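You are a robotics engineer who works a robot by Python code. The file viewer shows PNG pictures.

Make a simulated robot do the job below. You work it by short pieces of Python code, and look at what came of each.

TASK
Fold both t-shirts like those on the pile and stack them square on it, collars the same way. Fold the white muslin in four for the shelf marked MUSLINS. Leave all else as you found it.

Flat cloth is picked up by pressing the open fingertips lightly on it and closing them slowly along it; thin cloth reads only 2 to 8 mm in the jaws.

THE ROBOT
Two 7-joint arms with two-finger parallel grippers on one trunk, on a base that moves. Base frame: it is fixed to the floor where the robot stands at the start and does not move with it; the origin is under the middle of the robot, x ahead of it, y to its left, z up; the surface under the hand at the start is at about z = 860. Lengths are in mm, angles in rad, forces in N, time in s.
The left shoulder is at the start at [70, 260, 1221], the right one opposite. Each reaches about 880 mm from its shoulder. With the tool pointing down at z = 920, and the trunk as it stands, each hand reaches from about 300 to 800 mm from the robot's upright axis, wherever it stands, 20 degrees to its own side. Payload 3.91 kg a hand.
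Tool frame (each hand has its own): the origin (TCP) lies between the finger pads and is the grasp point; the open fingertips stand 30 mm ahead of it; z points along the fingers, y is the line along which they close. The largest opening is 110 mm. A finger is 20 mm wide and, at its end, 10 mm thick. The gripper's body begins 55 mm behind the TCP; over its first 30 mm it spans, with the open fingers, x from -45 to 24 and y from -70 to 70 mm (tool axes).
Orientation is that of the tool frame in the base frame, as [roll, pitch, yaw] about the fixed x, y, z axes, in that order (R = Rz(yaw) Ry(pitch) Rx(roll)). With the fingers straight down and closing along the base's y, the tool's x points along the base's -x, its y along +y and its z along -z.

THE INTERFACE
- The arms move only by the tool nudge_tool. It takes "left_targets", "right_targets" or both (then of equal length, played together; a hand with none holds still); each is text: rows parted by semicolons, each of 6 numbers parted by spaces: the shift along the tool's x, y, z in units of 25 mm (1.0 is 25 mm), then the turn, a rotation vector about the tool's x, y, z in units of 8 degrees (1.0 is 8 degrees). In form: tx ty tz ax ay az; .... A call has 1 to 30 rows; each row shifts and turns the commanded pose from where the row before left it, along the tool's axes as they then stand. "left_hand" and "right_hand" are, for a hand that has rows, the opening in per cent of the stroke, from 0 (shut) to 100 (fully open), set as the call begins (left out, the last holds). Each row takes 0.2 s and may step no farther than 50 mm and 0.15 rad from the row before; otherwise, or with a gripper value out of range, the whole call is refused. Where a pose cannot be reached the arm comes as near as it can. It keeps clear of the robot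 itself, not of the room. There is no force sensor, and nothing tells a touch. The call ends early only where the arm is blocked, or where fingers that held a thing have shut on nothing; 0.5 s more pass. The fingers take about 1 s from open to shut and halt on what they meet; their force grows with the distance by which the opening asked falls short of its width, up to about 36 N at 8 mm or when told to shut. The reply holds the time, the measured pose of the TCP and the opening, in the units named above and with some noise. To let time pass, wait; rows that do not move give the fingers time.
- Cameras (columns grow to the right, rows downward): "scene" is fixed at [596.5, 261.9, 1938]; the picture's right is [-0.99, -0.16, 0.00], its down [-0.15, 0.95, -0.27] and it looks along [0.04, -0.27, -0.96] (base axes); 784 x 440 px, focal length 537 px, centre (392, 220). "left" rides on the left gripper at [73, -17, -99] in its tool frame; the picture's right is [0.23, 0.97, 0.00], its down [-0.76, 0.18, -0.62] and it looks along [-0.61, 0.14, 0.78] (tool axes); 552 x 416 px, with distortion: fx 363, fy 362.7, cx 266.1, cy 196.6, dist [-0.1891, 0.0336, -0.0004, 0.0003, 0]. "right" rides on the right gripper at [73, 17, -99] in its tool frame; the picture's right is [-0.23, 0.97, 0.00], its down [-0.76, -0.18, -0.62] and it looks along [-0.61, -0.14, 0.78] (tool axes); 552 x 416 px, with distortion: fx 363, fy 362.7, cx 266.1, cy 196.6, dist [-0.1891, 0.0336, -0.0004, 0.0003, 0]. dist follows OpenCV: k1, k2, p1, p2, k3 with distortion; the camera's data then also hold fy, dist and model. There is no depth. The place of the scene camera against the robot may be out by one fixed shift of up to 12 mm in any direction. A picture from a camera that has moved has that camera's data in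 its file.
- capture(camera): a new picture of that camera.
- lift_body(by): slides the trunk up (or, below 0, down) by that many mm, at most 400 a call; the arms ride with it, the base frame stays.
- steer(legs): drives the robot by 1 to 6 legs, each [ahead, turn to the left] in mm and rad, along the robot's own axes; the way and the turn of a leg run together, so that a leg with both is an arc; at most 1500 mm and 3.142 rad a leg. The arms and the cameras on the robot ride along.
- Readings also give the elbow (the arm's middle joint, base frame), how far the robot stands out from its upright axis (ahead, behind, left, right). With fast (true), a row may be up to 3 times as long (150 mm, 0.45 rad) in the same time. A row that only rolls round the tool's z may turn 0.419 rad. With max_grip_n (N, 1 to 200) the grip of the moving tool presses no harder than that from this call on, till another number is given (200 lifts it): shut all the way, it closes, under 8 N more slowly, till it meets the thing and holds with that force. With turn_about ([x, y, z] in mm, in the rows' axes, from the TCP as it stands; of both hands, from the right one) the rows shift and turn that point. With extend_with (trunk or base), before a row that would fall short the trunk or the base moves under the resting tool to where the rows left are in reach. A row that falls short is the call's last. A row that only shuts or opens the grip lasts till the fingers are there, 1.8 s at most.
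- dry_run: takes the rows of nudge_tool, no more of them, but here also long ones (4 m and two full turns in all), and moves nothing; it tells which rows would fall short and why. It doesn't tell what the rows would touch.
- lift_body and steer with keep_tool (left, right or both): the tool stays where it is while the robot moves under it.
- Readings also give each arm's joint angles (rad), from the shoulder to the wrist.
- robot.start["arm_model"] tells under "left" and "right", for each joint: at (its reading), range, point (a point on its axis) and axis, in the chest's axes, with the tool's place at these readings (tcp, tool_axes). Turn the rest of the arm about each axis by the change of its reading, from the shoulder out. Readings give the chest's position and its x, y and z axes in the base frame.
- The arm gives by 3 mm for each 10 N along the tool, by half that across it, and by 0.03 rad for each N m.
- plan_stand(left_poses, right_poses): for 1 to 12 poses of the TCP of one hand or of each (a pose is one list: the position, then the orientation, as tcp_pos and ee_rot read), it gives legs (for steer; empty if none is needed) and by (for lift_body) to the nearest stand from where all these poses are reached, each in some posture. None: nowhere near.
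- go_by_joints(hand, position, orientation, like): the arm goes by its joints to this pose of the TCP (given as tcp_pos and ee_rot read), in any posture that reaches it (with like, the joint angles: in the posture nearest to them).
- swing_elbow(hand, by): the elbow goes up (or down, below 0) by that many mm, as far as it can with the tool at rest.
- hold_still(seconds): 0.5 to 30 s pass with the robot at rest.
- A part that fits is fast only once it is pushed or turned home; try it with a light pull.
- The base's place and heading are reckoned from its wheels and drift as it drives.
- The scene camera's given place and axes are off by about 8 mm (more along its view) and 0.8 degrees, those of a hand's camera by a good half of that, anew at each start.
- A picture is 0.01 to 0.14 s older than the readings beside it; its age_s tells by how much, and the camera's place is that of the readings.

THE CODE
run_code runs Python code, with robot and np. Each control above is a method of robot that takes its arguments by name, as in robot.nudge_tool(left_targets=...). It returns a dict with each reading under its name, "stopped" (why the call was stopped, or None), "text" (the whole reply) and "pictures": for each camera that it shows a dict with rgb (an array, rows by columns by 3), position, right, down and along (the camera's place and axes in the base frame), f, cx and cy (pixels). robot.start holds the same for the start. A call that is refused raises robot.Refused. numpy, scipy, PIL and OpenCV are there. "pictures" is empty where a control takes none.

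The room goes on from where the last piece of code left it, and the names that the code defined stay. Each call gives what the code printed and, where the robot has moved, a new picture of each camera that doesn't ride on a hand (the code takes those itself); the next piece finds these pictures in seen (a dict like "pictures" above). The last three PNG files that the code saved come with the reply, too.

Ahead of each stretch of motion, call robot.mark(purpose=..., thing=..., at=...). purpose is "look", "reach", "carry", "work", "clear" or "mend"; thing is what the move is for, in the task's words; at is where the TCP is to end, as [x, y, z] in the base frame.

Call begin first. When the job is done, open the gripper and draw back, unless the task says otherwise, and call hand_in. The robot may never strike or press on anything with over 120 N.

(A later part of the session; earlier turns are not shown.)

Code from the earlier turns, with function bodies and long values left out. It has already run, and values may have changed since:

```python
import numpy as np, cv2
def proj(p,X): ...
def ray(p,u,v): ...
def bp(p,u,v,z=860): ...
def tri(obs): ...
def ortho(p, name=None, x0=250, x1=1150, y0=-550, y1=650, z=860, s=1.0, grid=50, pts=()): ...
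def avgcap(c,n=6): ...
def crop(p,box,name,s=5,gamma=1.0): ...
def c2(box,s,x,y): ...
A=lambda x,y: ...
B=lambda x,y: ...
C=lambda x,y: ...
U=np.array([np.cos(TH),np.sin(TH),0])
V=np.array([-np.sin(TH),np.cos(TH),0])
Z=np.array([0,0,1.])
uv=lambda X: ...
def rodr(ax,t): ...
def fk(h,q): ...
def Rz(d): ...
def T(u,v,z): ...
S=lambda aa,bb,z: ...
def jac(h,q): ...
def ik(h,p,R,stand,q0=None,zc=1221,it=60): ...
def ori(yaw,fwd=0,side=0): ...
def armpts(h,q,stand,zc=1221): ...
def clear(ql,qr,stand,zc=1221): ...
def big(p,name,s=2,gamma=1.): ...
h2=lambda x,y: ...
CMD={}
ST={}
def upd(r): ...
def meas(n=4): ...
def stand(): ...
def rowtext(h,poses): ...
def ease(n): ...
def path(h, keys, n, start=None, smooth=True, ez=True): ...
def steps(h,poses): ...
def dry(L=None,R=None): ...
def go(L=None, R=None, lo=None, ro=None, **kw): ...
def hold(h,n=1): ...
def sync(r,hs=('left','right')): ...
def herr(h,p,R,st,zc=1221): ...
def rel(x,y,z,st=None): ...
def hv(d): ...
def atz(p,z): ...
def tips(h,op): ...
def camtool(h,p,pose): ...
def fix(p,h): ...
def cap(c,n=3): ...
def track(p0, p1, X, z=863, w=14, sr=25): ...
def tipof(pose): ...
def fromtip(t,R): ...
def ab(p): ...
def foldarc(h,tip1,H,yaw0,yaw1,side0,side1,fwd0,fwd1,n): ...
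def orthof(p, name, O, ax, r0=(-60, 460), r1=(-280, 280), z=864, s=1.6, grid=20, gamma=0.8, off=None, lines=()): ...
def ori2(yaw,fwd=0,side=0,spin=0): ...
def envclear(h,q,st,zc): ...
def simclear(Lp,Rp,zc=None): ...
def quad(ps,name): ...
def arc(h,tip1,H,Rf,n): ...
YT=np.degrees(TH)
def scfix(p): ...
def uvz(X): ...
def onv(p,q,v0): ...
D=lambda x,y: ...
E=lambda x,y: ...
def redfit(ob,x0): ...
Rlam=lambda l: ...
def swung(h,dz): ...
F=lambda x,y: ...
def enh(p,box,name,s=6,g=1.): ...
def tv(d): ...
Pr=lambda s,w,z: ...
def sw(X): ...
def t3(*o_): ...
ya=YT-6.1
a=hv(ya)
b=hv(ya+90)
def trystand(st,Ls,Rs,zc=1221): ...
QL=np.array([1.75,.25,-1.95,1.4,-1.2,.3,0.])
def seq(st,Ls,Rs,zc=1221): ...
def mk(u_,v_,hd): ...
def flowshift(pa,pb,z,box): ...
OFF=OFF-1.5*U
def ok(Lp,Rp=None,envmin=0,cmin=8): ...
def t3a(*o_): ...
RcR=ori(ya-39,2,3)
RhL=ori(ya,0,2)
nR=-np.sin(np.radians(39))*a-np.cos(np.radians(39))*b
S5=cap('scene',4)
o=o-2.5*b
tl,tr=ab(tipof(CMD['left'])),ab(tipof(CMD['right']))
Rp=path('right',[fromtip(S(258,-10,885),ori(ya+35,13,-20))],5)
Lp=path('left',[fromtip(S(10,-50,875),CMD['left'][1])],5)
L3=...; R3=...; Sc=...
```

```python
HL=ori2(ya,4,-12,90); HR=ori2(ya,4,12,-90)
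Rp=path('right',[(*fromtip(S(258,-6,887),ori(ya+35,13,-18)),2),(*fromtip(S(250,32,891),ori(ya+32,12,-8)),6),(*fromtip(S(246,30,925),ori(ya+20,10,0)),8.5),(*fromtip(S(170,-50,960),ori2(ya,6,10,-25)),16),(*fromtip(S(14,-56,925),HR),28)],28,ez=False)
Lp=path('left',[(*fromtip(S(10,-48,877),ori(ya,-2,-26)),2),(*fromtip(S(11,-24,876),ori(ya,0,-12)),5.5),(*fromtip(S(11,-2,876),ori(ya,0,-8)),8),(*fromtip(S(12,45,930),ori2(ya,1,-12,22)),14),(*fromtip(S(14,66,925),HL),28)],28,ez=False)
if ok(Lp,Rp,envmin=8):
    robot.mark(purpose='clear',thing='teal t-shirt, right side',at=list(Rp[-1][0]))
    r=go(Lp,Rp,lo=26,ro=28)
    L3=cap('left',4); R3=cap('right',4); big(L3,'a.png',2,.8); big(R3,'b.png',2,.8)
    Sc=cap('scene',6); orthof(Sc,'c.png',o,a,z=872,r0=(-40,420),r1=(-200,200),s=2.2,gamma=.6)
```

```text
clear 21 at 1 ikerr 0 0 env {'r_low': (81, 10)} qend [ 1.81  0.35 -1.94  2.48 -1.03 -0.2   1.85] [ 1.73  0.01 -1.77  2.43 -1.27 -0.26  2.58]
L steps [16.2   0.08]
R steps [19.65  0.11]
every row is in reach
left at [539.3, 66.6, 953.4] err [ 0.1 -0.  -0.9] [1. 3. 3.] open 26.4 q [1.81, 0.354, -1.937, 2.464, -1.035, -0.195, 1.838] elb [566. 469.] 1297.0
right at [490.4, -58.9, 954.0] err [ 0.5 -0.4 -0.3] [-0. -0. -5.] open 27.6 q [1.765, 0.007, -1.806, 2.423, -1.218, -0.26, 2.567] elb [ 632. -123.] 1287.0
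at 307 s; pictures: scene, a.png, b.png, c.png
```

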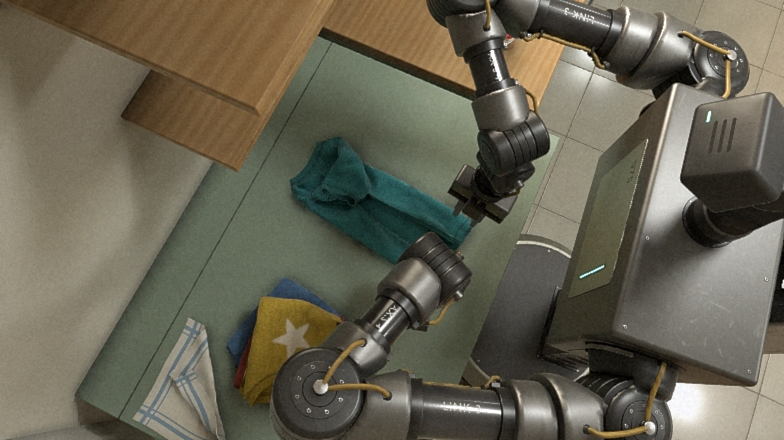

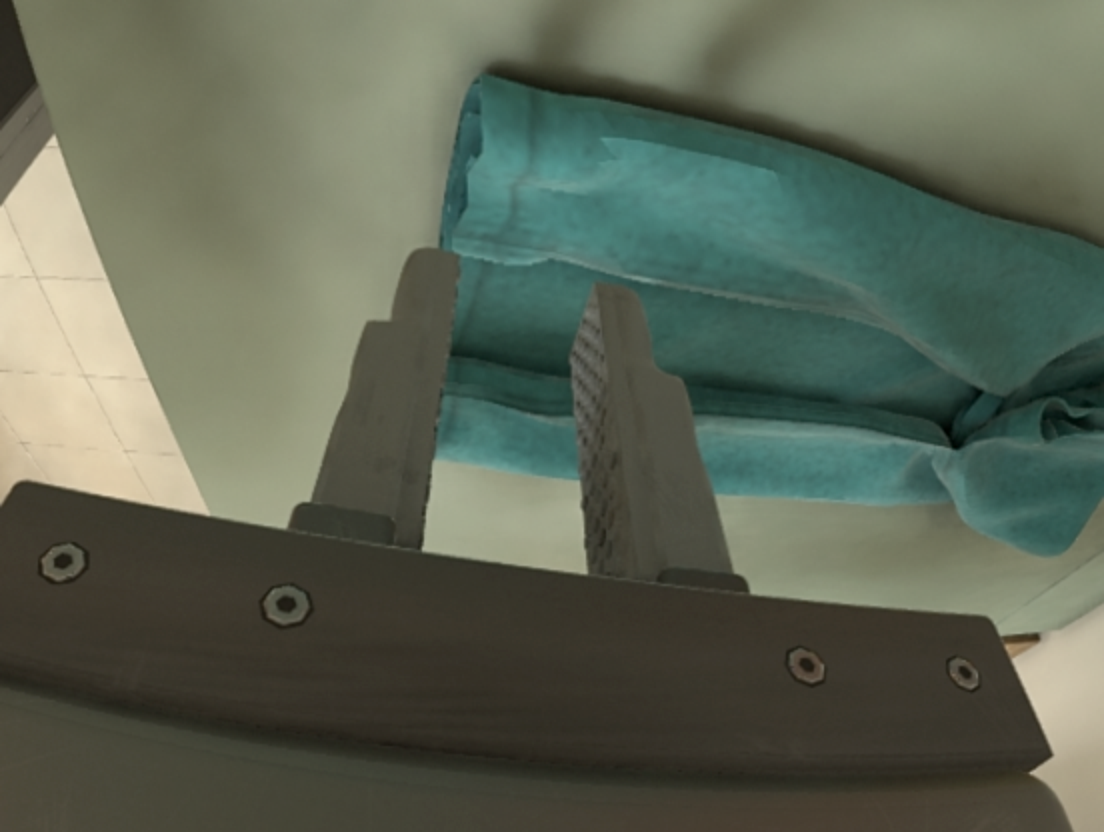

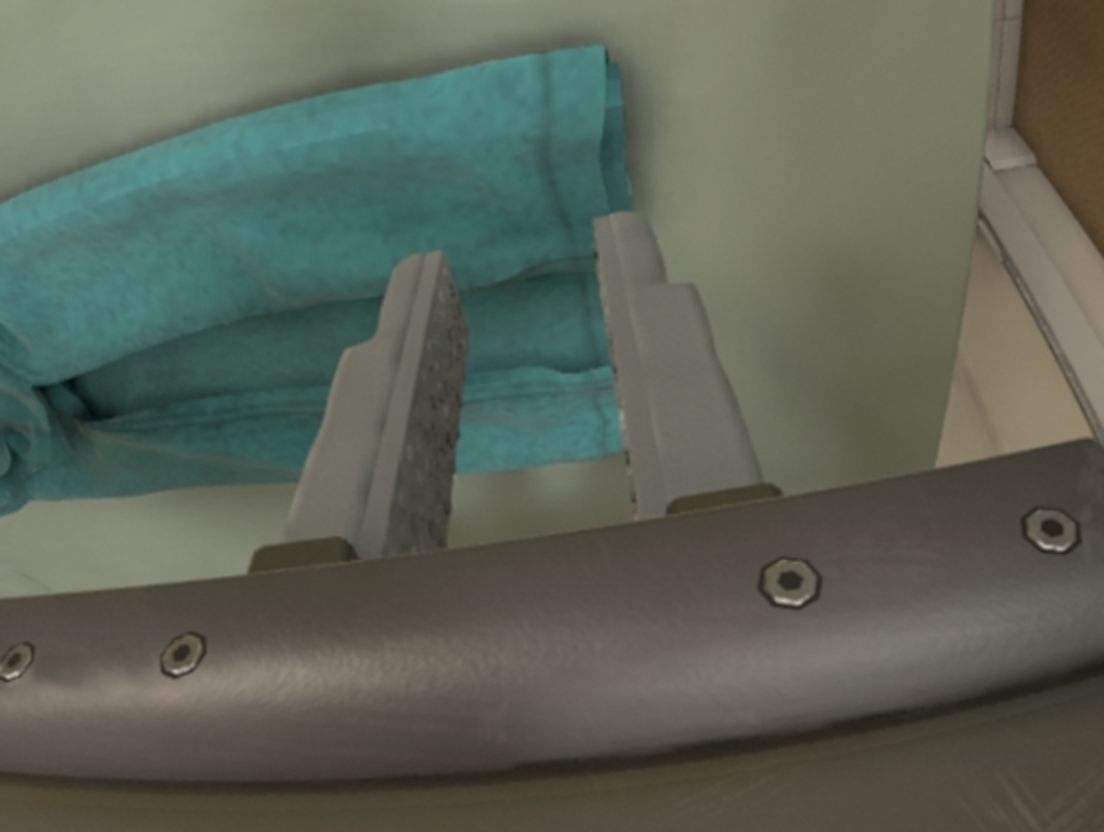

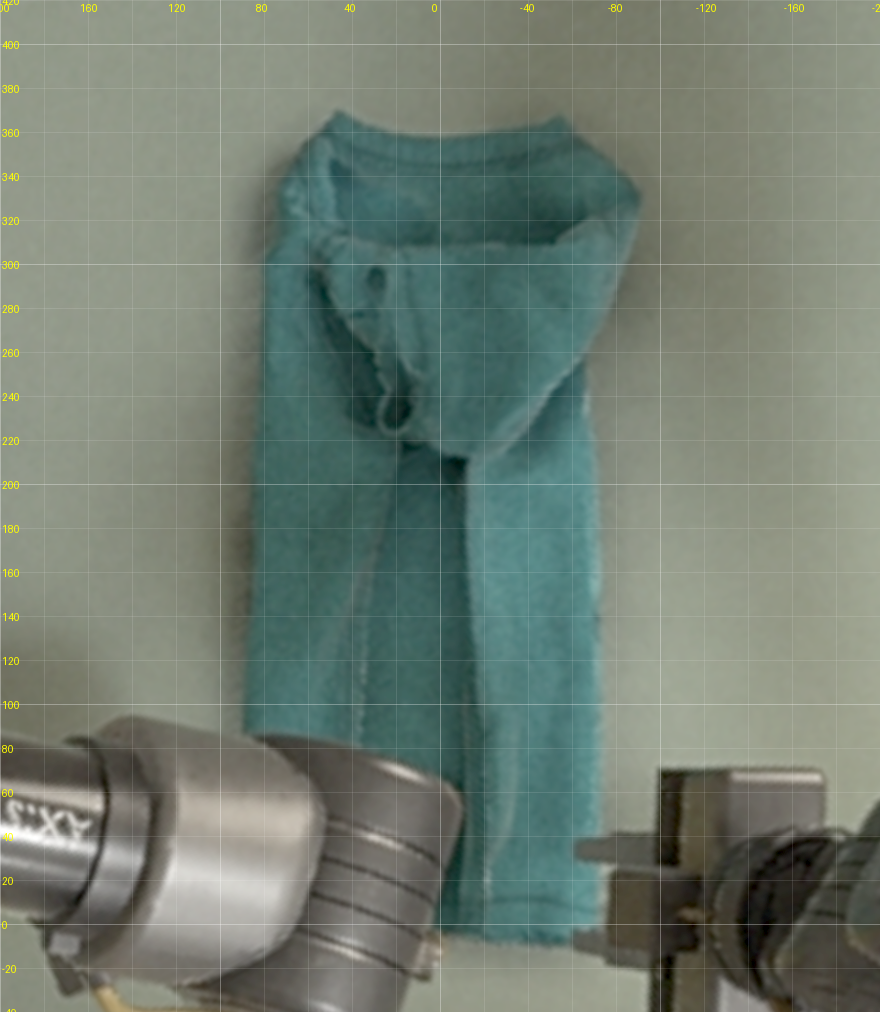

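```python
print('L',[ab(bp(L3,*h2(*q),z)) for q,z in [((482,75),876),((462,110),864),((448,170),862),((442,240),862),((482,150),878),((452,250),872)]])
print('R',[ab(bp(R3,*h2(*q),z)) for q,z in [((604,46),876),((620,66),864),((626,150),862),((631,205),862),((601,150),876),((600,260),872)]])
Sf=scfix(Sc); print(t3a((Sf,340,137.5),(L3,*h2(1050,553))))
```

```text
L [array([  0. ,  92.5, 876. ]), array([ -2.5,  75.7, 864. ]), array([ -3.3,  55.3, 862. ]), array([ -1.4,  30. , 862. ]), array([  3.6,  73.6, 878. ]), array([  1.5,  35.1, 872. ])]
R [array([ -6.3, -78.1, 876. ]), array([ -9. , -66.6, 864. ]), array([ -6.9, -41.2, 862. ]), array([ -5.7, -22.9, 862. ]), array([ -1.1, -51.4, 876. ]), array([  5.3, -12.8, 872. ])]
(array([324.2, -76.9, 895.5]), array([6., 6.]))
at 307 s; pictures: none, as the robot has not moved
```

```python
Lp=path('left',[fromtip(S(14,66,863),HL)],6); Rp=path('right',[fromtip(S(9,-54,863),HR)],6)
if ok(Lp,Rp,envmin=8):
    robot.mark(purpose='work',thing='teal t-shirt, pinch the hem',at=list(Lp[-1][0]))
    r=go(Lp,Rp,lo=42,ro=42); L3=cap('left',3); R3=cap('right',3); S5=cap('scene',4)
    quad([L3,R3],'a.png')
```

```text
clear 78 at 3 ikerr 0 0 env {} qend [ 1.64  0.34 -2.01  2.39 -1.03 -0.36  1.73] [ 1.6  -0.03 -1.92  2.35 -1.22 -0.43  2.51]
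L steps [12.86  0.  ]
R steps [12.91  0.  ]
every row is in reach
left at [538.7, 66.8, 893.5] err [-0.5  0.2  1.2] [-0. -0.  4.] open 42.4 q [1.651, 0.342, -2.019, 2.382, -1.016, -0.354, 1.724] elb [575. 466.] 1238.0
right at [486.0, -54.8, 893.3] err [-0. -0.  1.] [ 1. -4. -5.] open 41.6 q [1.613, -0.026, -1.934, 2.344, -1.206, -0.435, 2.496] elb [ 637. -112.] 1227.0
at 309 s; pictures: scene, a.png
```

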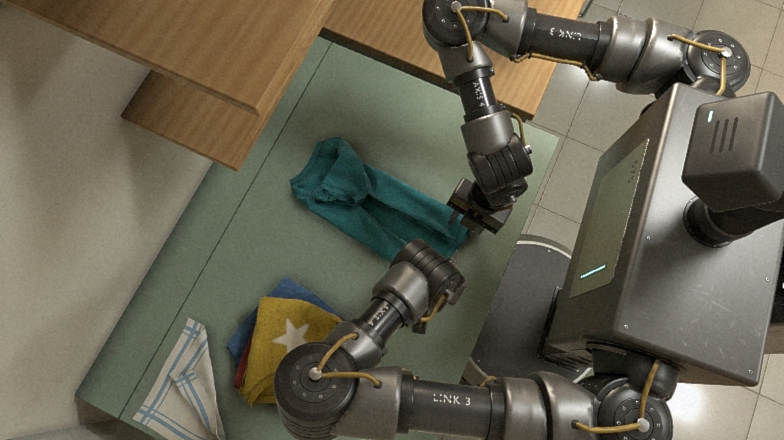

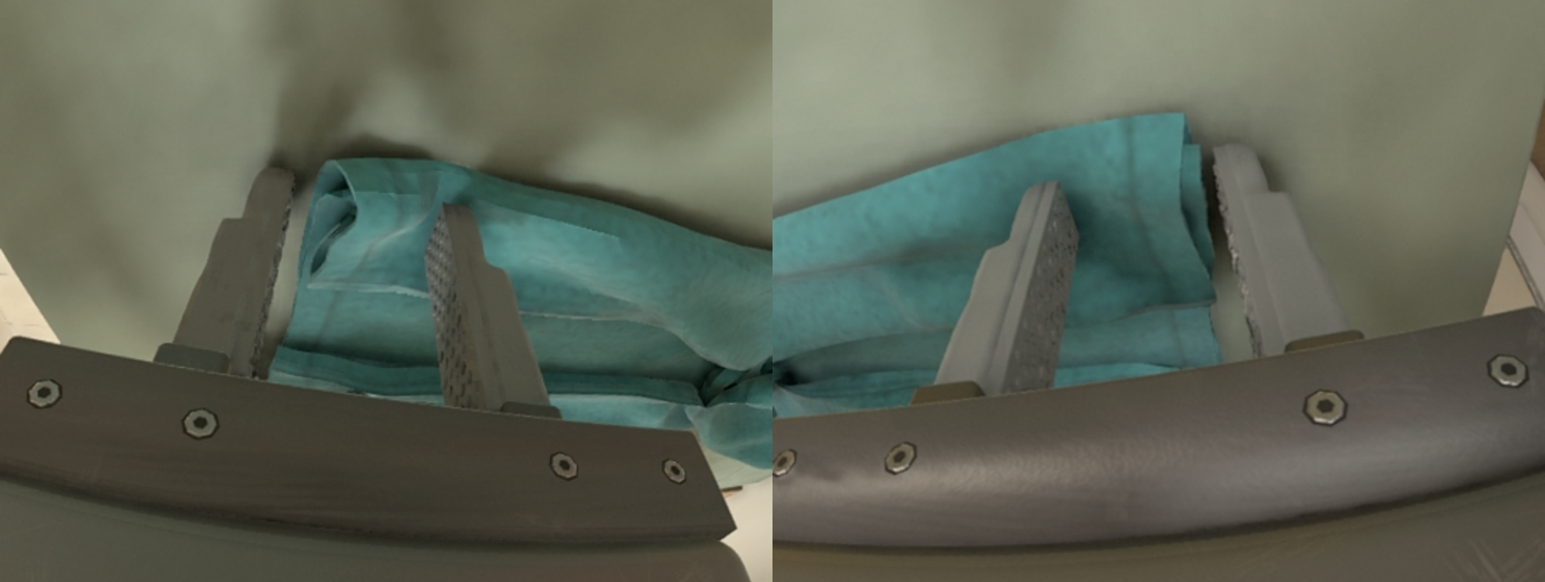

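```python
r=go(hold('left',11),hold('right',11),lo=0,ro=0,max_grip_n=7)
L3=cap('left',3); R3=cap('right',3); Sc=cap('scene',6); quad([L3,R3],'a.png')
orthof(Sc,'c.png',o,a,z=872,r0=(-40,420),r1=(-200,200),s=2.2,gamma=.6)
print(track(S5,Sc,S(370,45,0)-OFF),track(S5,Sc,S(368,-54,0)-OFF))
```

```text
left at [539.0, 66.6, 894.3] err [-0.2 -0.   2. ] [-0. -0. -1.] open 8.3 q [1.651, 0.344, -2.014, 2.382, -1.019, -0.351, 1.721] elb [575. 467.] 1238.0
right at [486.7, -54.8, 894.2] err [ 0.7 -0.   1.9] [ 0. -6. -6.] open 5.0 q [1.614, -0.026, -1.93, 2.344, -1.208, -0.433, 2.496] elb [ 637. -112.] 1227.0
(array([-12.,  -1.,   0.]), 0.99) (array([-14.5,   0.5,   0. ]), 0.97)
at 314 s; pictures: scene, a.png, c.png
```

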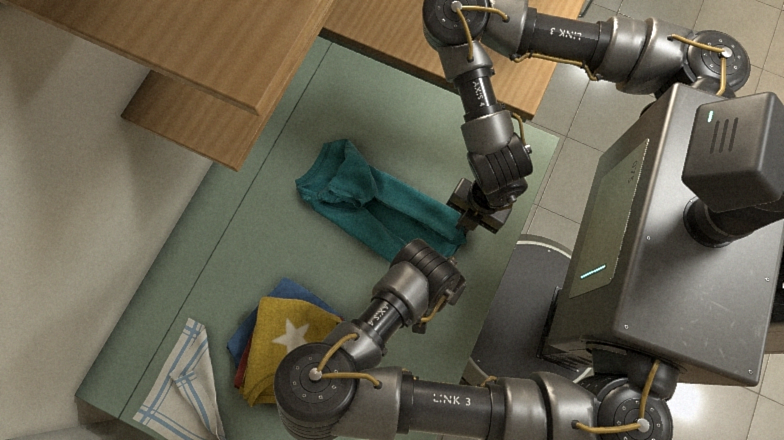

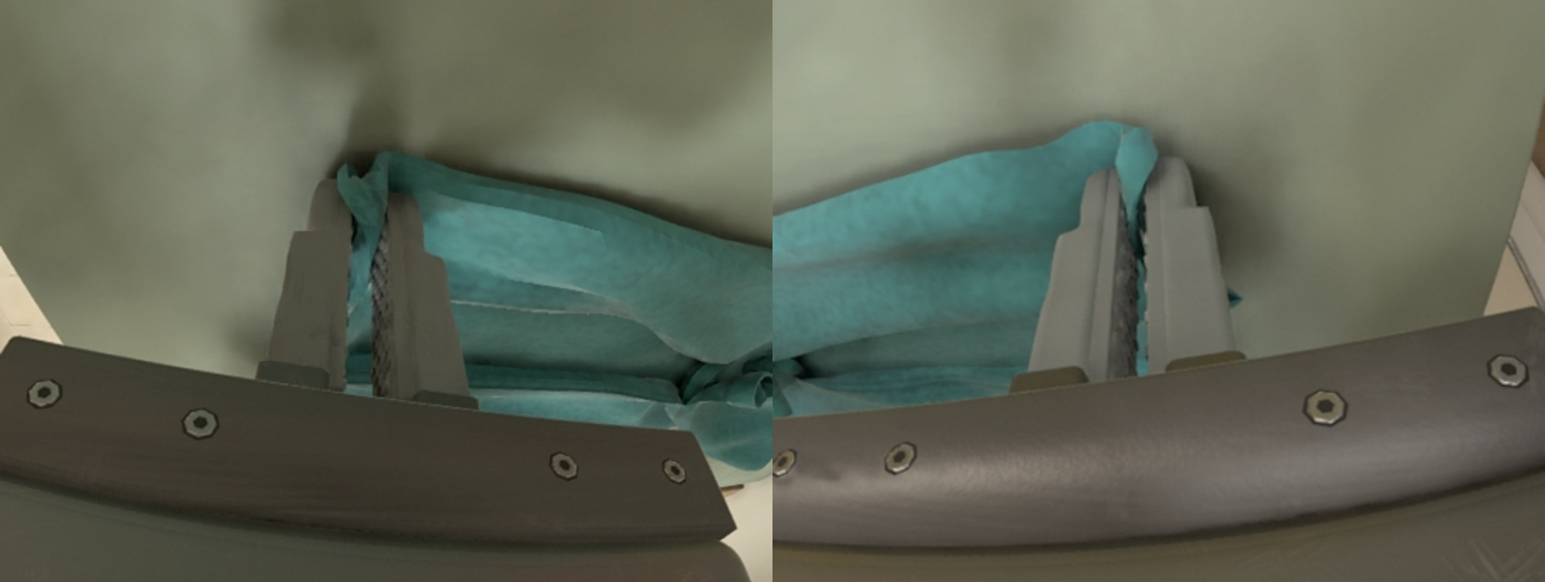

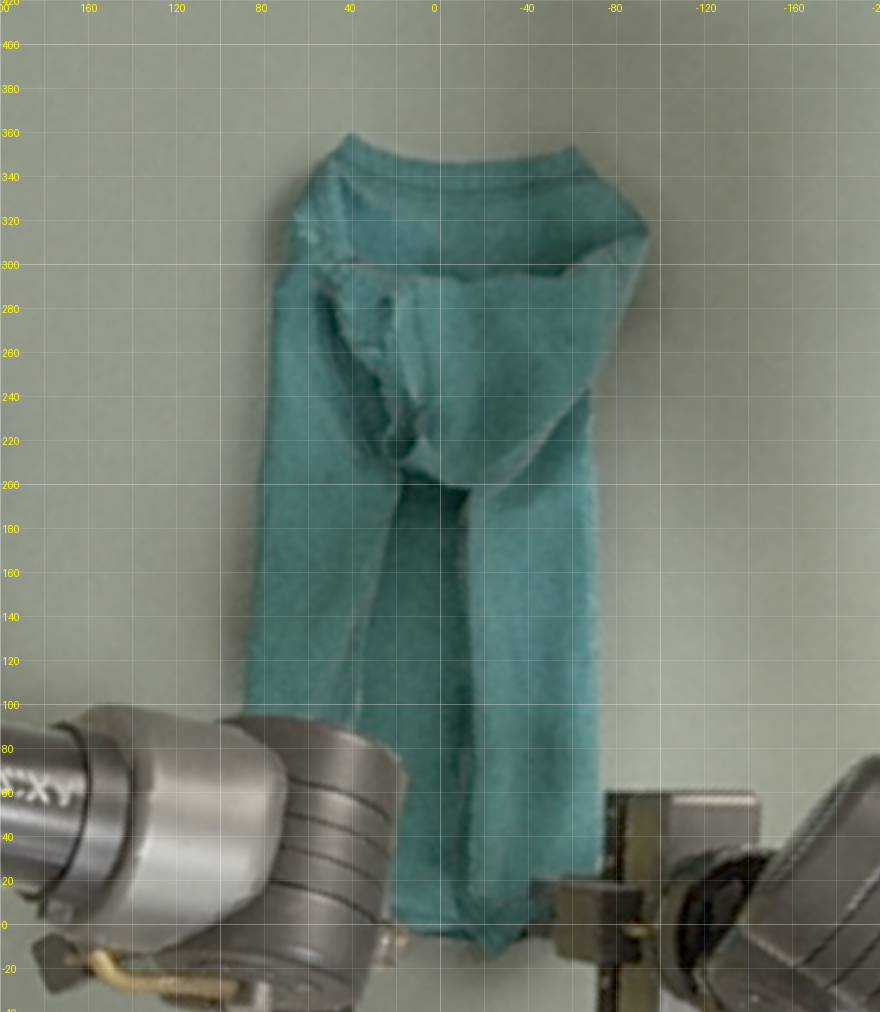

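```python
Lp=arc('left',S(288,55,897),108,lambda s:ori2(ya,4+6*s**2,-12,90),21)
Rp=arc('right',S(285,-65,897),108,lambda s:ori2(ya,4+6*s**2,12,-90),21)
if ok(Lp,Rp,envmin=8):
    robot.mark(purpose='work',thing='teal t-shirt, fold in half',at=list(Lp[-1][0]))
    r=go(Lp,Rp,lo=0,ro=0,max_grip_n=20)
    L3=cap('left',3); R3=cap('right',3); Sc=cap('scene',6); quad([L3,R3],'a.png')
    orthof(Sc,'c.png',o,a,z=876,r0=(100,420),r1=(-200,200),s=2.6,gamma=.6)
```

```text
clear 78 at 0 ikerr 0 0 env {'l_low': (39, 17), 'r_low': (60, 20)} qend [ 1.72  0.16 -2.02  1.42 -0.9   0.15  1.1 ] [ 1.69  0.28 -1.92  1.64 -1.04 -0.08  1.53]
L steps [26.27  0.01]
R steps [26.45  0.01]
every row is in reach
left at [786.8, -42.9, 924.3] err [-0.5 -0.  -1.6] [-3.  0. -4.] open 5.8 q [1.712, 0.166, -2.012, 1.407, -0.906, 0.152, 1.086] elb [590. 402.] 1261.0
right at [736.3, -165.6, 925.1] err [ 0.3 -0.6 -0.8] [-2.  1.  0.] open 4.4 q [1.686, 0.279, -1.916, 1.625, -1.038, -0.07, 1.517] elb [ 639. -227.] 1253.0
at 319 s; pictures: scene, a.png, c.png
```

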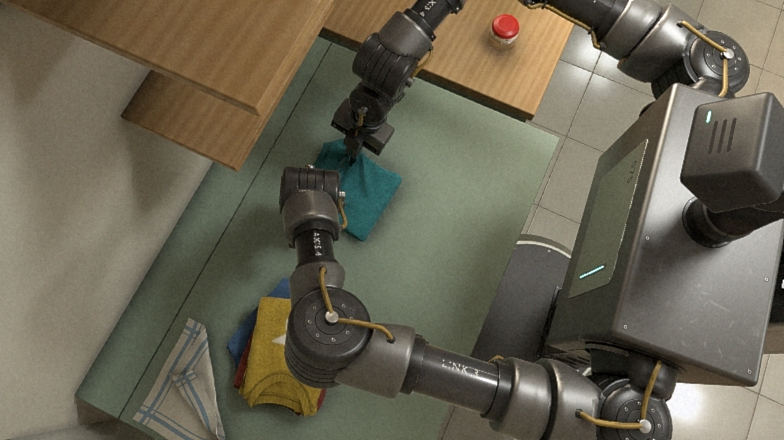

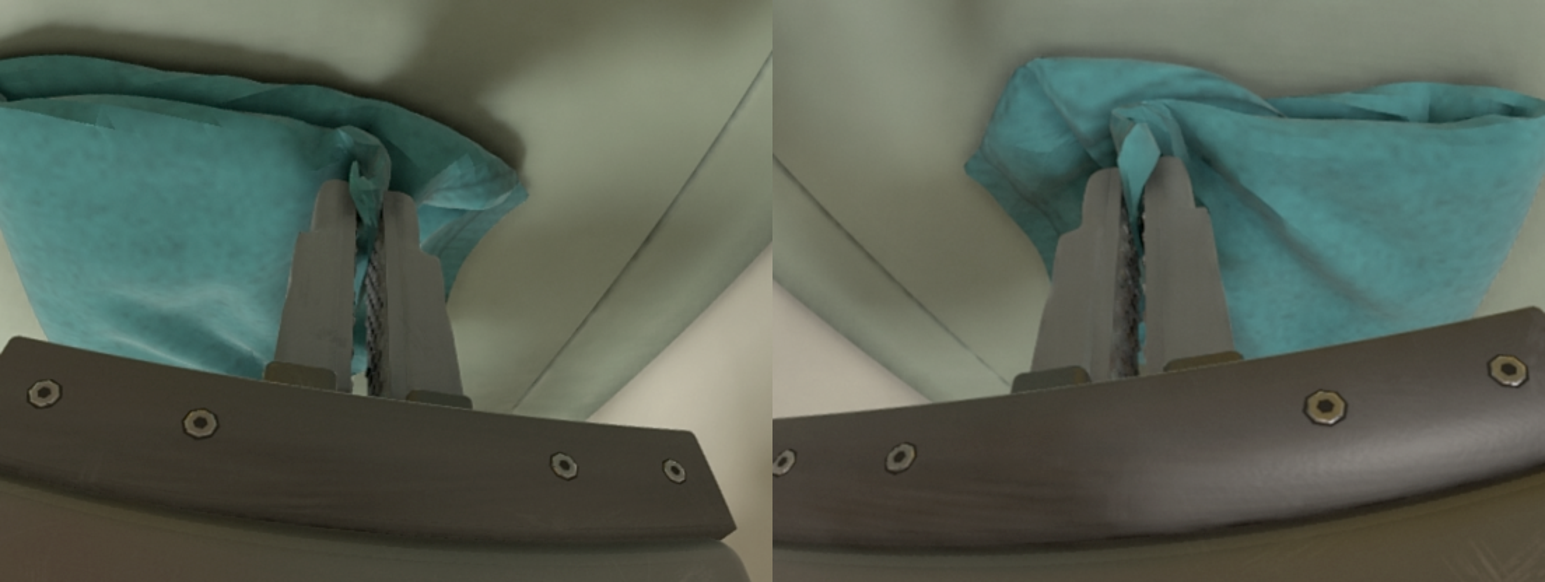

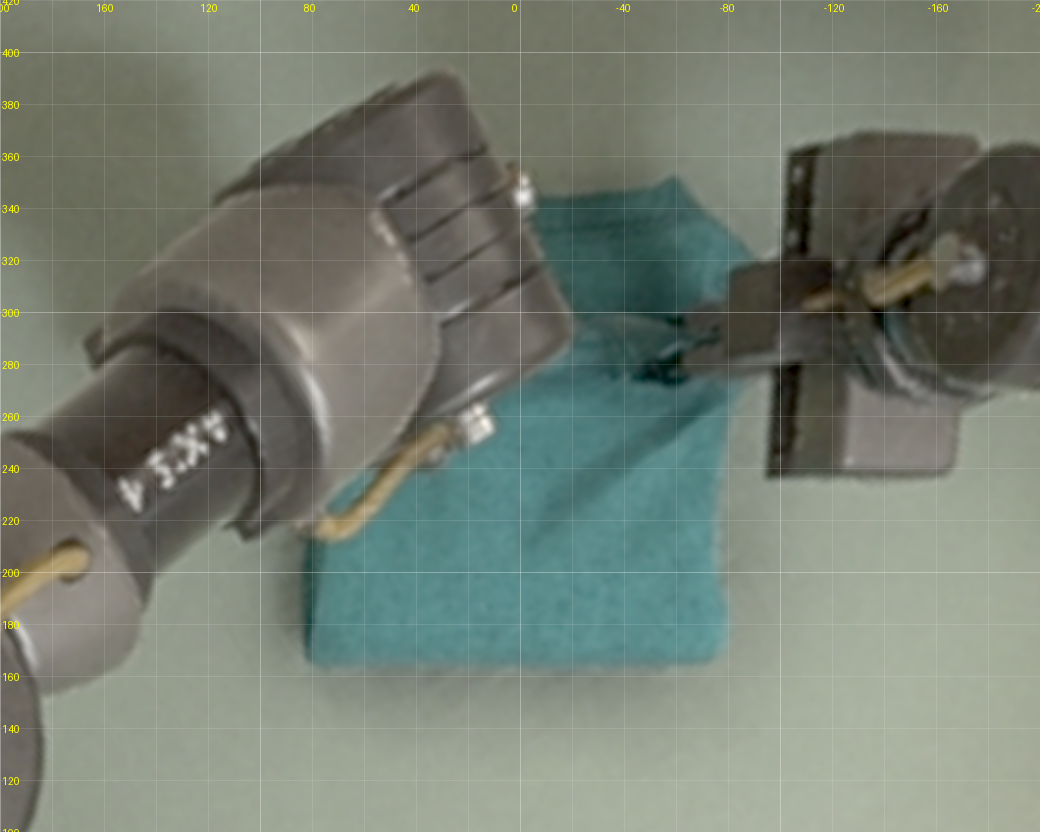

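```python
st=stand()
for yw,tl_ in [(50,45),(55,48),(60,50),(45,45),(60,42)]:
    ql,el=ik('left',*fromtip(T(800,436,866),ori(YT-1,4,0)),st,QL,it=200)
    qr,e2=ik('right',*fromtip(T(583,490,884),ori2(YT+yw,tl_,0,-90)),st,ST['right_joint angles'],it=200)
    print(yw,tl_,round(el),round(e2),round(clear(ql,qr,st)),qr.round(2))
Lp=path('left',[(*fromtip(S(291,55,896),ori2(ya,11,-12,90)),2),(*fromtip(S(326,53,893),ori2(ya,16,-12,90)),6),(*fromtip(S(326,70,930),ori2(ya,18,-14,86)),9),(*fromtip(S(300,170,975),ori2(ya,14,-10,60)),14)],14,ez=False)
Rp=path('right',[(*fromtip(S(288,-65,897),ori2(ya,11,12,-90)),2),(*fromtip(S(323,-63,896),ori2(ya,16,12,-90)),6),(*fromtip(S(320,-72,935),ori2(ya,18,14,-88)),9),(*fromtip(S(170,-60,990),ori2(ya+10,16,16,-88)),14)],14,ez=False)
if ok(Lp,Rp,envmin=8):
    robot.mark(purpose='clear',thing='teal t-shirt, hem',at=list(Lp[-1][0]))
    r=go(Lp,Rp,lo=26,ro=26)
    L3=cap('left',3); R3=cap('right',3); Sc=cap('scene',6); quad([L3,R3],'a.png')
    orthof(Sc,'c.png',o,a,z=880,r0=(100,420),r1=(-200,200),s=2.6,gamma=.6)
```

```text
50 45 0 56 147 [ 0.74 -0.38 -1.31  1.33 -0.3  -1.14 -0.52]
55 48 0 44 145 [ 0.8  -0.38 -1.33  1.29 -0.39 -1.04 -0.46]
60 50 0 32 136 [ 0.83 -0.38 -1.34  1.26 -0.42 -0.95 -0.46]
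45 45 0 63 154 [ 0.88 -0.38 -1.45  1.33 -0.44 -1.14 -0.13]
60 42 0 62 128 [ 0.87 -0.38 -1.25  1.23 -0.71 -0.97 -0.28]
clear 73 at 4 ikerr 0 0 env {'l_low': (20, 10), 'r_low': (46, 5)} qend [ 1.93  0.36 -2.16  1.52 -0.84  0.26  0.49] [ 1.88  0.33 -1.81  2.19 -1.1  -0.18  1.79]
L steps [28.8   0.09]
R steps [46.21  0.04]
every row is in reach
left at [837.8, 60.1, 1002.3] err [-0.5  0.6 -1.4] [ 1.  5. -3.] open 25.8 q [1.946, 0.351, -2.189, 1.508, -0.815, 0.278, 0.492] elb [554. 471.] 1338.0
right at [629.0, -119.6, 1017.5] err [ 0.6  1.2 -0.2] [-3.  1. -7.] open 26.4 q [1.892, 0.321, -1.822, 2.176, -1.089, -0.176, 1.791] elb [ 622. -244.] 1330.0
at 323 s; pictures: scene, a.png, c.png
```

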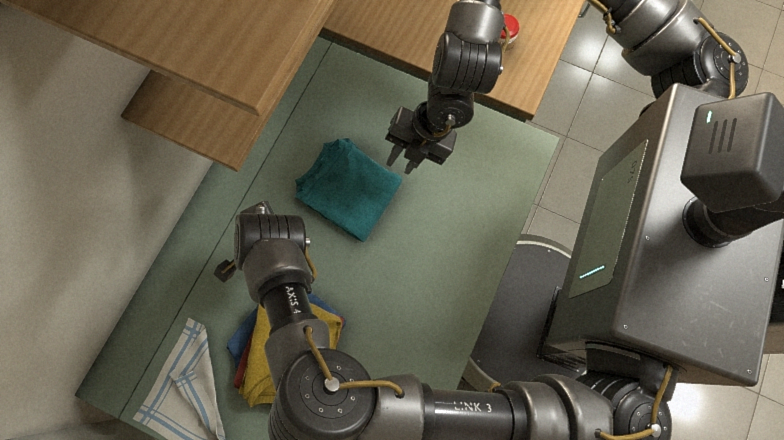

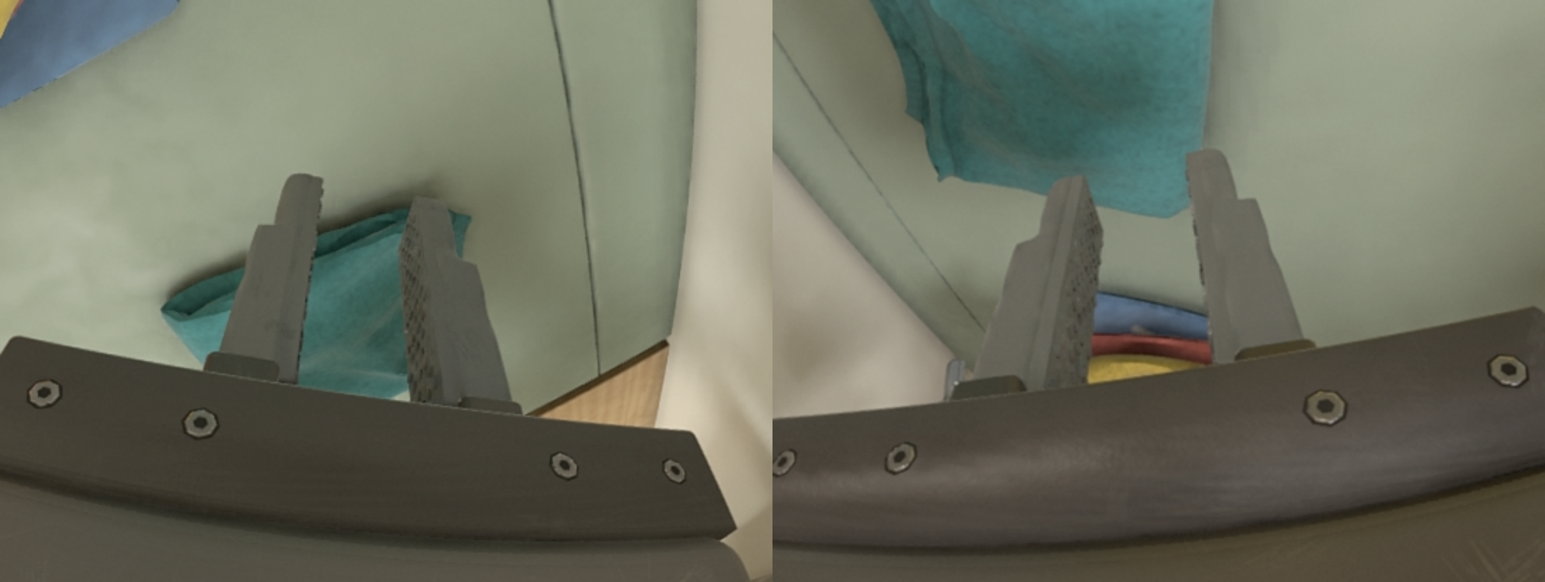

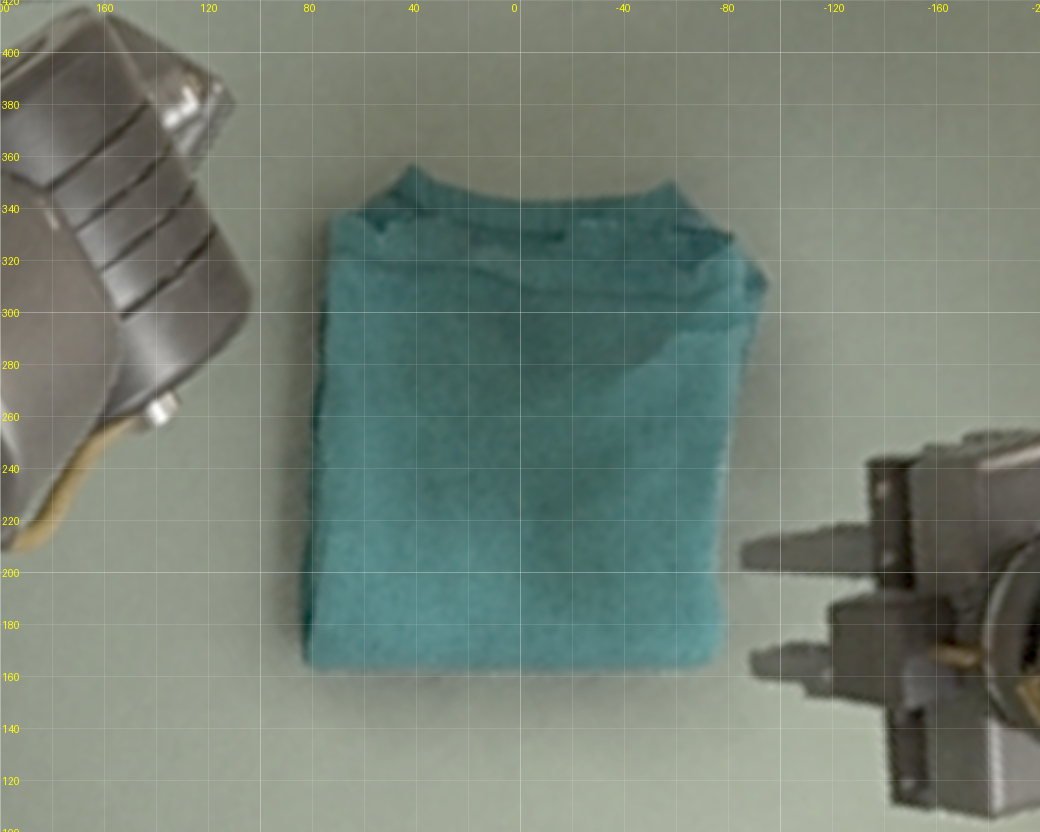

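```python
st0=stand(); print(uv(np.r_[st0[:2],0]),np.degrees(st0[2])-YT)
for dh in (0,8,12,16,20,25):
    st=st0+np.array([0,0,np.radians(dh)]); out=[]
    ql,el=ik('left',*fromtip(T(820,424,866),ori(YT-1,4,0)),st,QL,it=200)
    for yw,tl_ in [(50,45),(60,50),(68,54)]:
        qr,e2=ik('right',*fromtip(T(578,492,884),ori2(YT+yw,tl_,0,-90)),st,ST['right_joint angles'],it=200); out.append((round(e2),round(clear(ql,qr,st))))
    e3=ik('left',*fromtip(S(185,2,868),ori2(ya,10,0,90)),st,QL+[0,0,0,0,0,0,1],it=200)[1]
    e4=ik('left',*fromtip(S(200,2,1090),ori2(ya,0,0,90)),st,QL+[0,0,0,0,0,0,1],it=200)[1]
    e5=ik('left',*fromtip(T(684,371,935),ori2(YT+2,0,39,0)),st,QL,it=200)[1]
    e6=ik('left',*fromtip(T(905,500,863),ori2(YT,15,0,0)),st,QL,it=200)[1]
    print(dh,round(el),out,[round(x) for x in (e3,e4,e5,e6)])
```

```text
[175.  71.] 4.972168128619016
0 0 [(59, 148), (35, 153), (10, 148)] [0, 0, 0, 0]
8 0 [(15, 92), (0, 81), (0, 100)] [0, 0, 0, 25]
12 0 [(0, 25), (0, 24), (0, 50)] [0, 0, 0, 40]
16 17 [(0, -38), (0, -16), (0, 19)] [0, 9, 5, 54]
20 36 [(0, -37), (0, -10), (0, 22)] [0, 29, 25, 73]
25 47 [(0, -45), (0, -17), (0, 15)] [23, 59, 49, 95]
at 323 s; pictures: none, as the robot has not moved
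```

```python
La=cap('left',4); Ra=cap('right',4)
robot.mark(purpose='mend',thing='pile: square blue and red again',at=list(T(820,424,896)))
r=robot.steer(legs=[[0,0.125]]); print(r['text']); sync(r)
L3=cap('left',4); R3=cap('right',4); Sc=cap('scene',6); quad([La,Ra,L3,R3],'a.png')
```

```text
t: 324.0
left_tcp_pos: [827.6, 144.5, 1002.3]
left_ee_rot: [2.845, 0.028, 0.771]
left_opening: 25.8
left_joint angles: [1.946, 0.353, -2.189, 1.508, -0.815, 0.278, 0.492]
left_elbow: [619.0, 365.0, 1337.9]
right_tcp_pos: [643.0, -61.1, 1017.8]
right_ee_rot: [-2.843, 0.255, -1.529]
right_opening: 26.4
right_joint angles: [1.89, 0.326, -1.822, 2.176, -1.087, -0.175, 1.777]
right_elbow: [585.0, -354.0, 1329.0]
trunk travel left (down, up): [-731.0, 209.0]
robot x, y, heading: [182.8, 22.0, -0.054]
stands out: [680.0, 280.0, 450.0, 420.0]
chest position: [184.2, 23.9, 1220.8]
chest axes: [[0.9984, -0.057, -0.0002], [0.057, 0.9984, -0.0015], [0.0002, 0.0015, 1.0]]
at 324 s; pictures: scene, a.png
```

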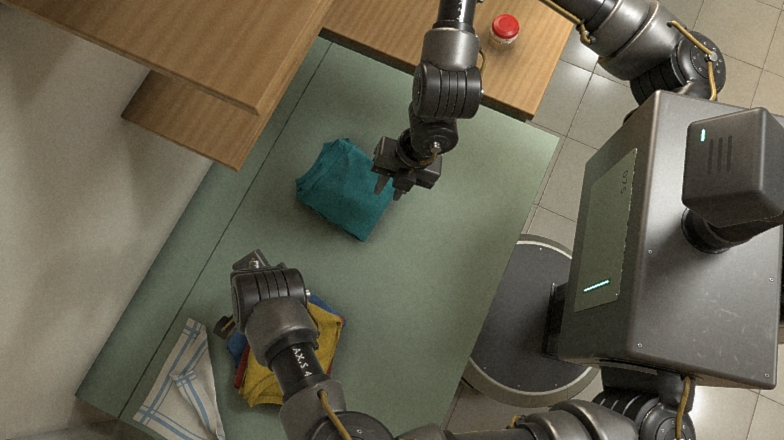

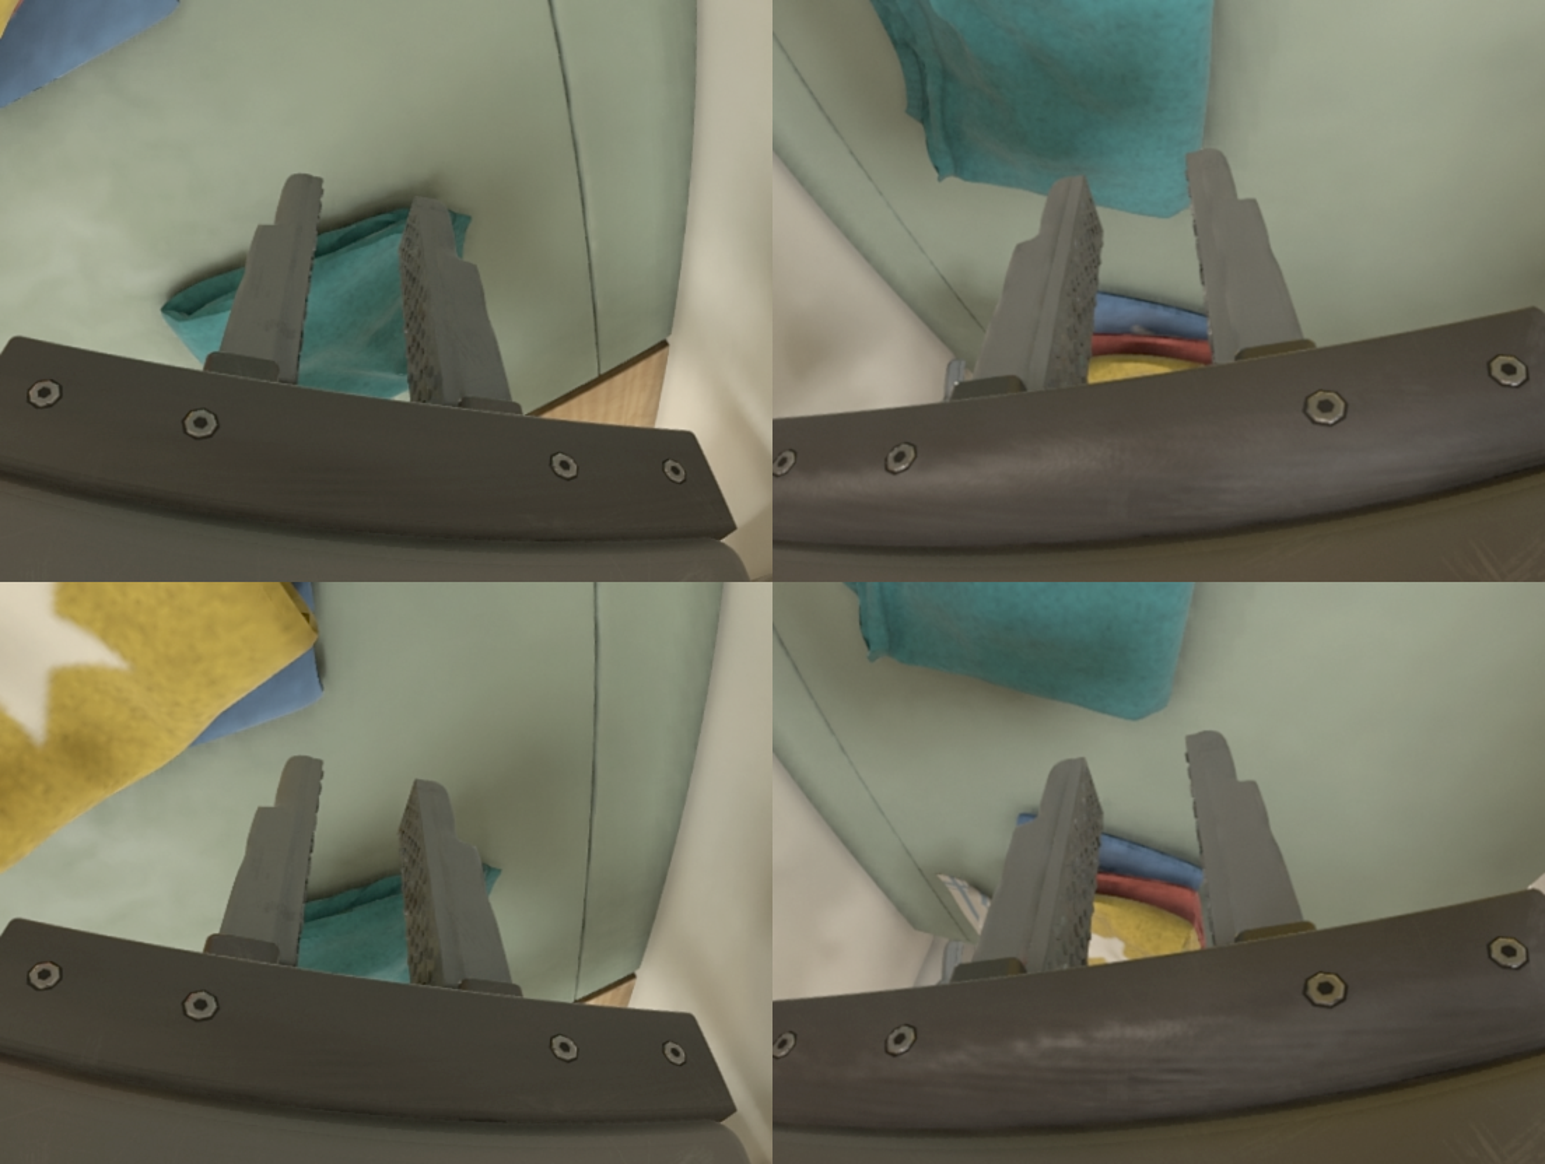

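```python
def stand():
    c=ST['chest position']; ax=ST['chest axes'][0]; return np.array([c[0],c[1],np.arctan2(ax[1],ax[0])])
print('R',flowshift(Ra,R3,885,((690,850),(110,215))), flowshift(Ra,R3,875,((690,850),(110,215))))
for P_,qs in ((Ra,[(119,129),(284,155)]),(R3,[(70,56),(261,98)])):
    print([uvz(bp(P_,*q,880)) for q in qs])
print([uvz(bp(La,337,154,864)),uvz(bp(L3,358,207,864)),uvz(bp(La,128,12,872)),uvz(bp(L3,231,78,872))])
```

```text
R [-0.78  2.87  0.28] [-1.72  0.2   0.18]
[array([835., 180., 880.]), array([672., 200., 880.])]
[array([833., 181., 880.]), array([670., 201., 880.])]
[array([850., 141., 864.]), array([848., 142., 864.]), array([769., 329., 872.]), array([771., 339., 872.])]
at 324 s; pictures: none, as the robot has not moved
```

```python
dd=-1.5*U+1*V; OFF=OFF+dd; o=o+dd
RvL=ori(YT-1,3,0); RvR=ori2(YT+62,51,0,-90)
Lp=path('left',[(*fromtip(T(812,400,965),ori2(YT,8,-4,25)),.45),(*fromtip(T(820,425,925),RvL),.8),(*fromtip(T(820,425,905),RvL),1)],21)
Rp=path('right',[(*fromtip(T(570,260,985),ori2(YT+35,34,6,-90)),.42),(*fromtip(T(556,440,935),ori2(YT+58,49,0,-90)),.8),(*fromtip(T(568,488,897),RvR),1)],21)
if ok(Lp,Rp,envmin=8,cmin=25):
    robot.mark(purpose='mend',thing='pile: square blue and red again',at=list(Lp[-1][0]))
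    r=go(Lp,Rp,lo=90,ro=0,max_grip_n=25)
    L3=cap('left',4); R3=cap('right',4); big(L3,'a.png',2,.8); big(R3,'b.png',2,.8)
```

```text
clear 69 at 13 ikerr 0 0 env {'r_up': (79, 3)} qend [ 1.76  0.04 -2.55  0.82 -0.83  0.73 -0.8 ] [ 1.31 -0.38 -1.77  1.33 -0.62 -0.78  0.44]
L steps [9.48 0.08]
R steps [32.28  0.07]
every row is in reach
left at [902.8, 190.3, 935.0] err [ 0.9 -2.1  0. ] [ 5. -3. -1.] open 89.6 q [1.686, 0.038, -2.342, 0.653, -1.086, 0.635, -1.049] elb [557. 412.] 1243.0
right at [661.6, 300.5, 915.6] err [ 0.4 -2.2 -0.3] [-2. -5. -2.] open 0.0 q [1.326, -0.386, -1.78, 1.337, -0.62, -0.778, 0.461] elb [579.  66.] 1132.0
at 329 s; pictures: scene, a.png, b.png
```

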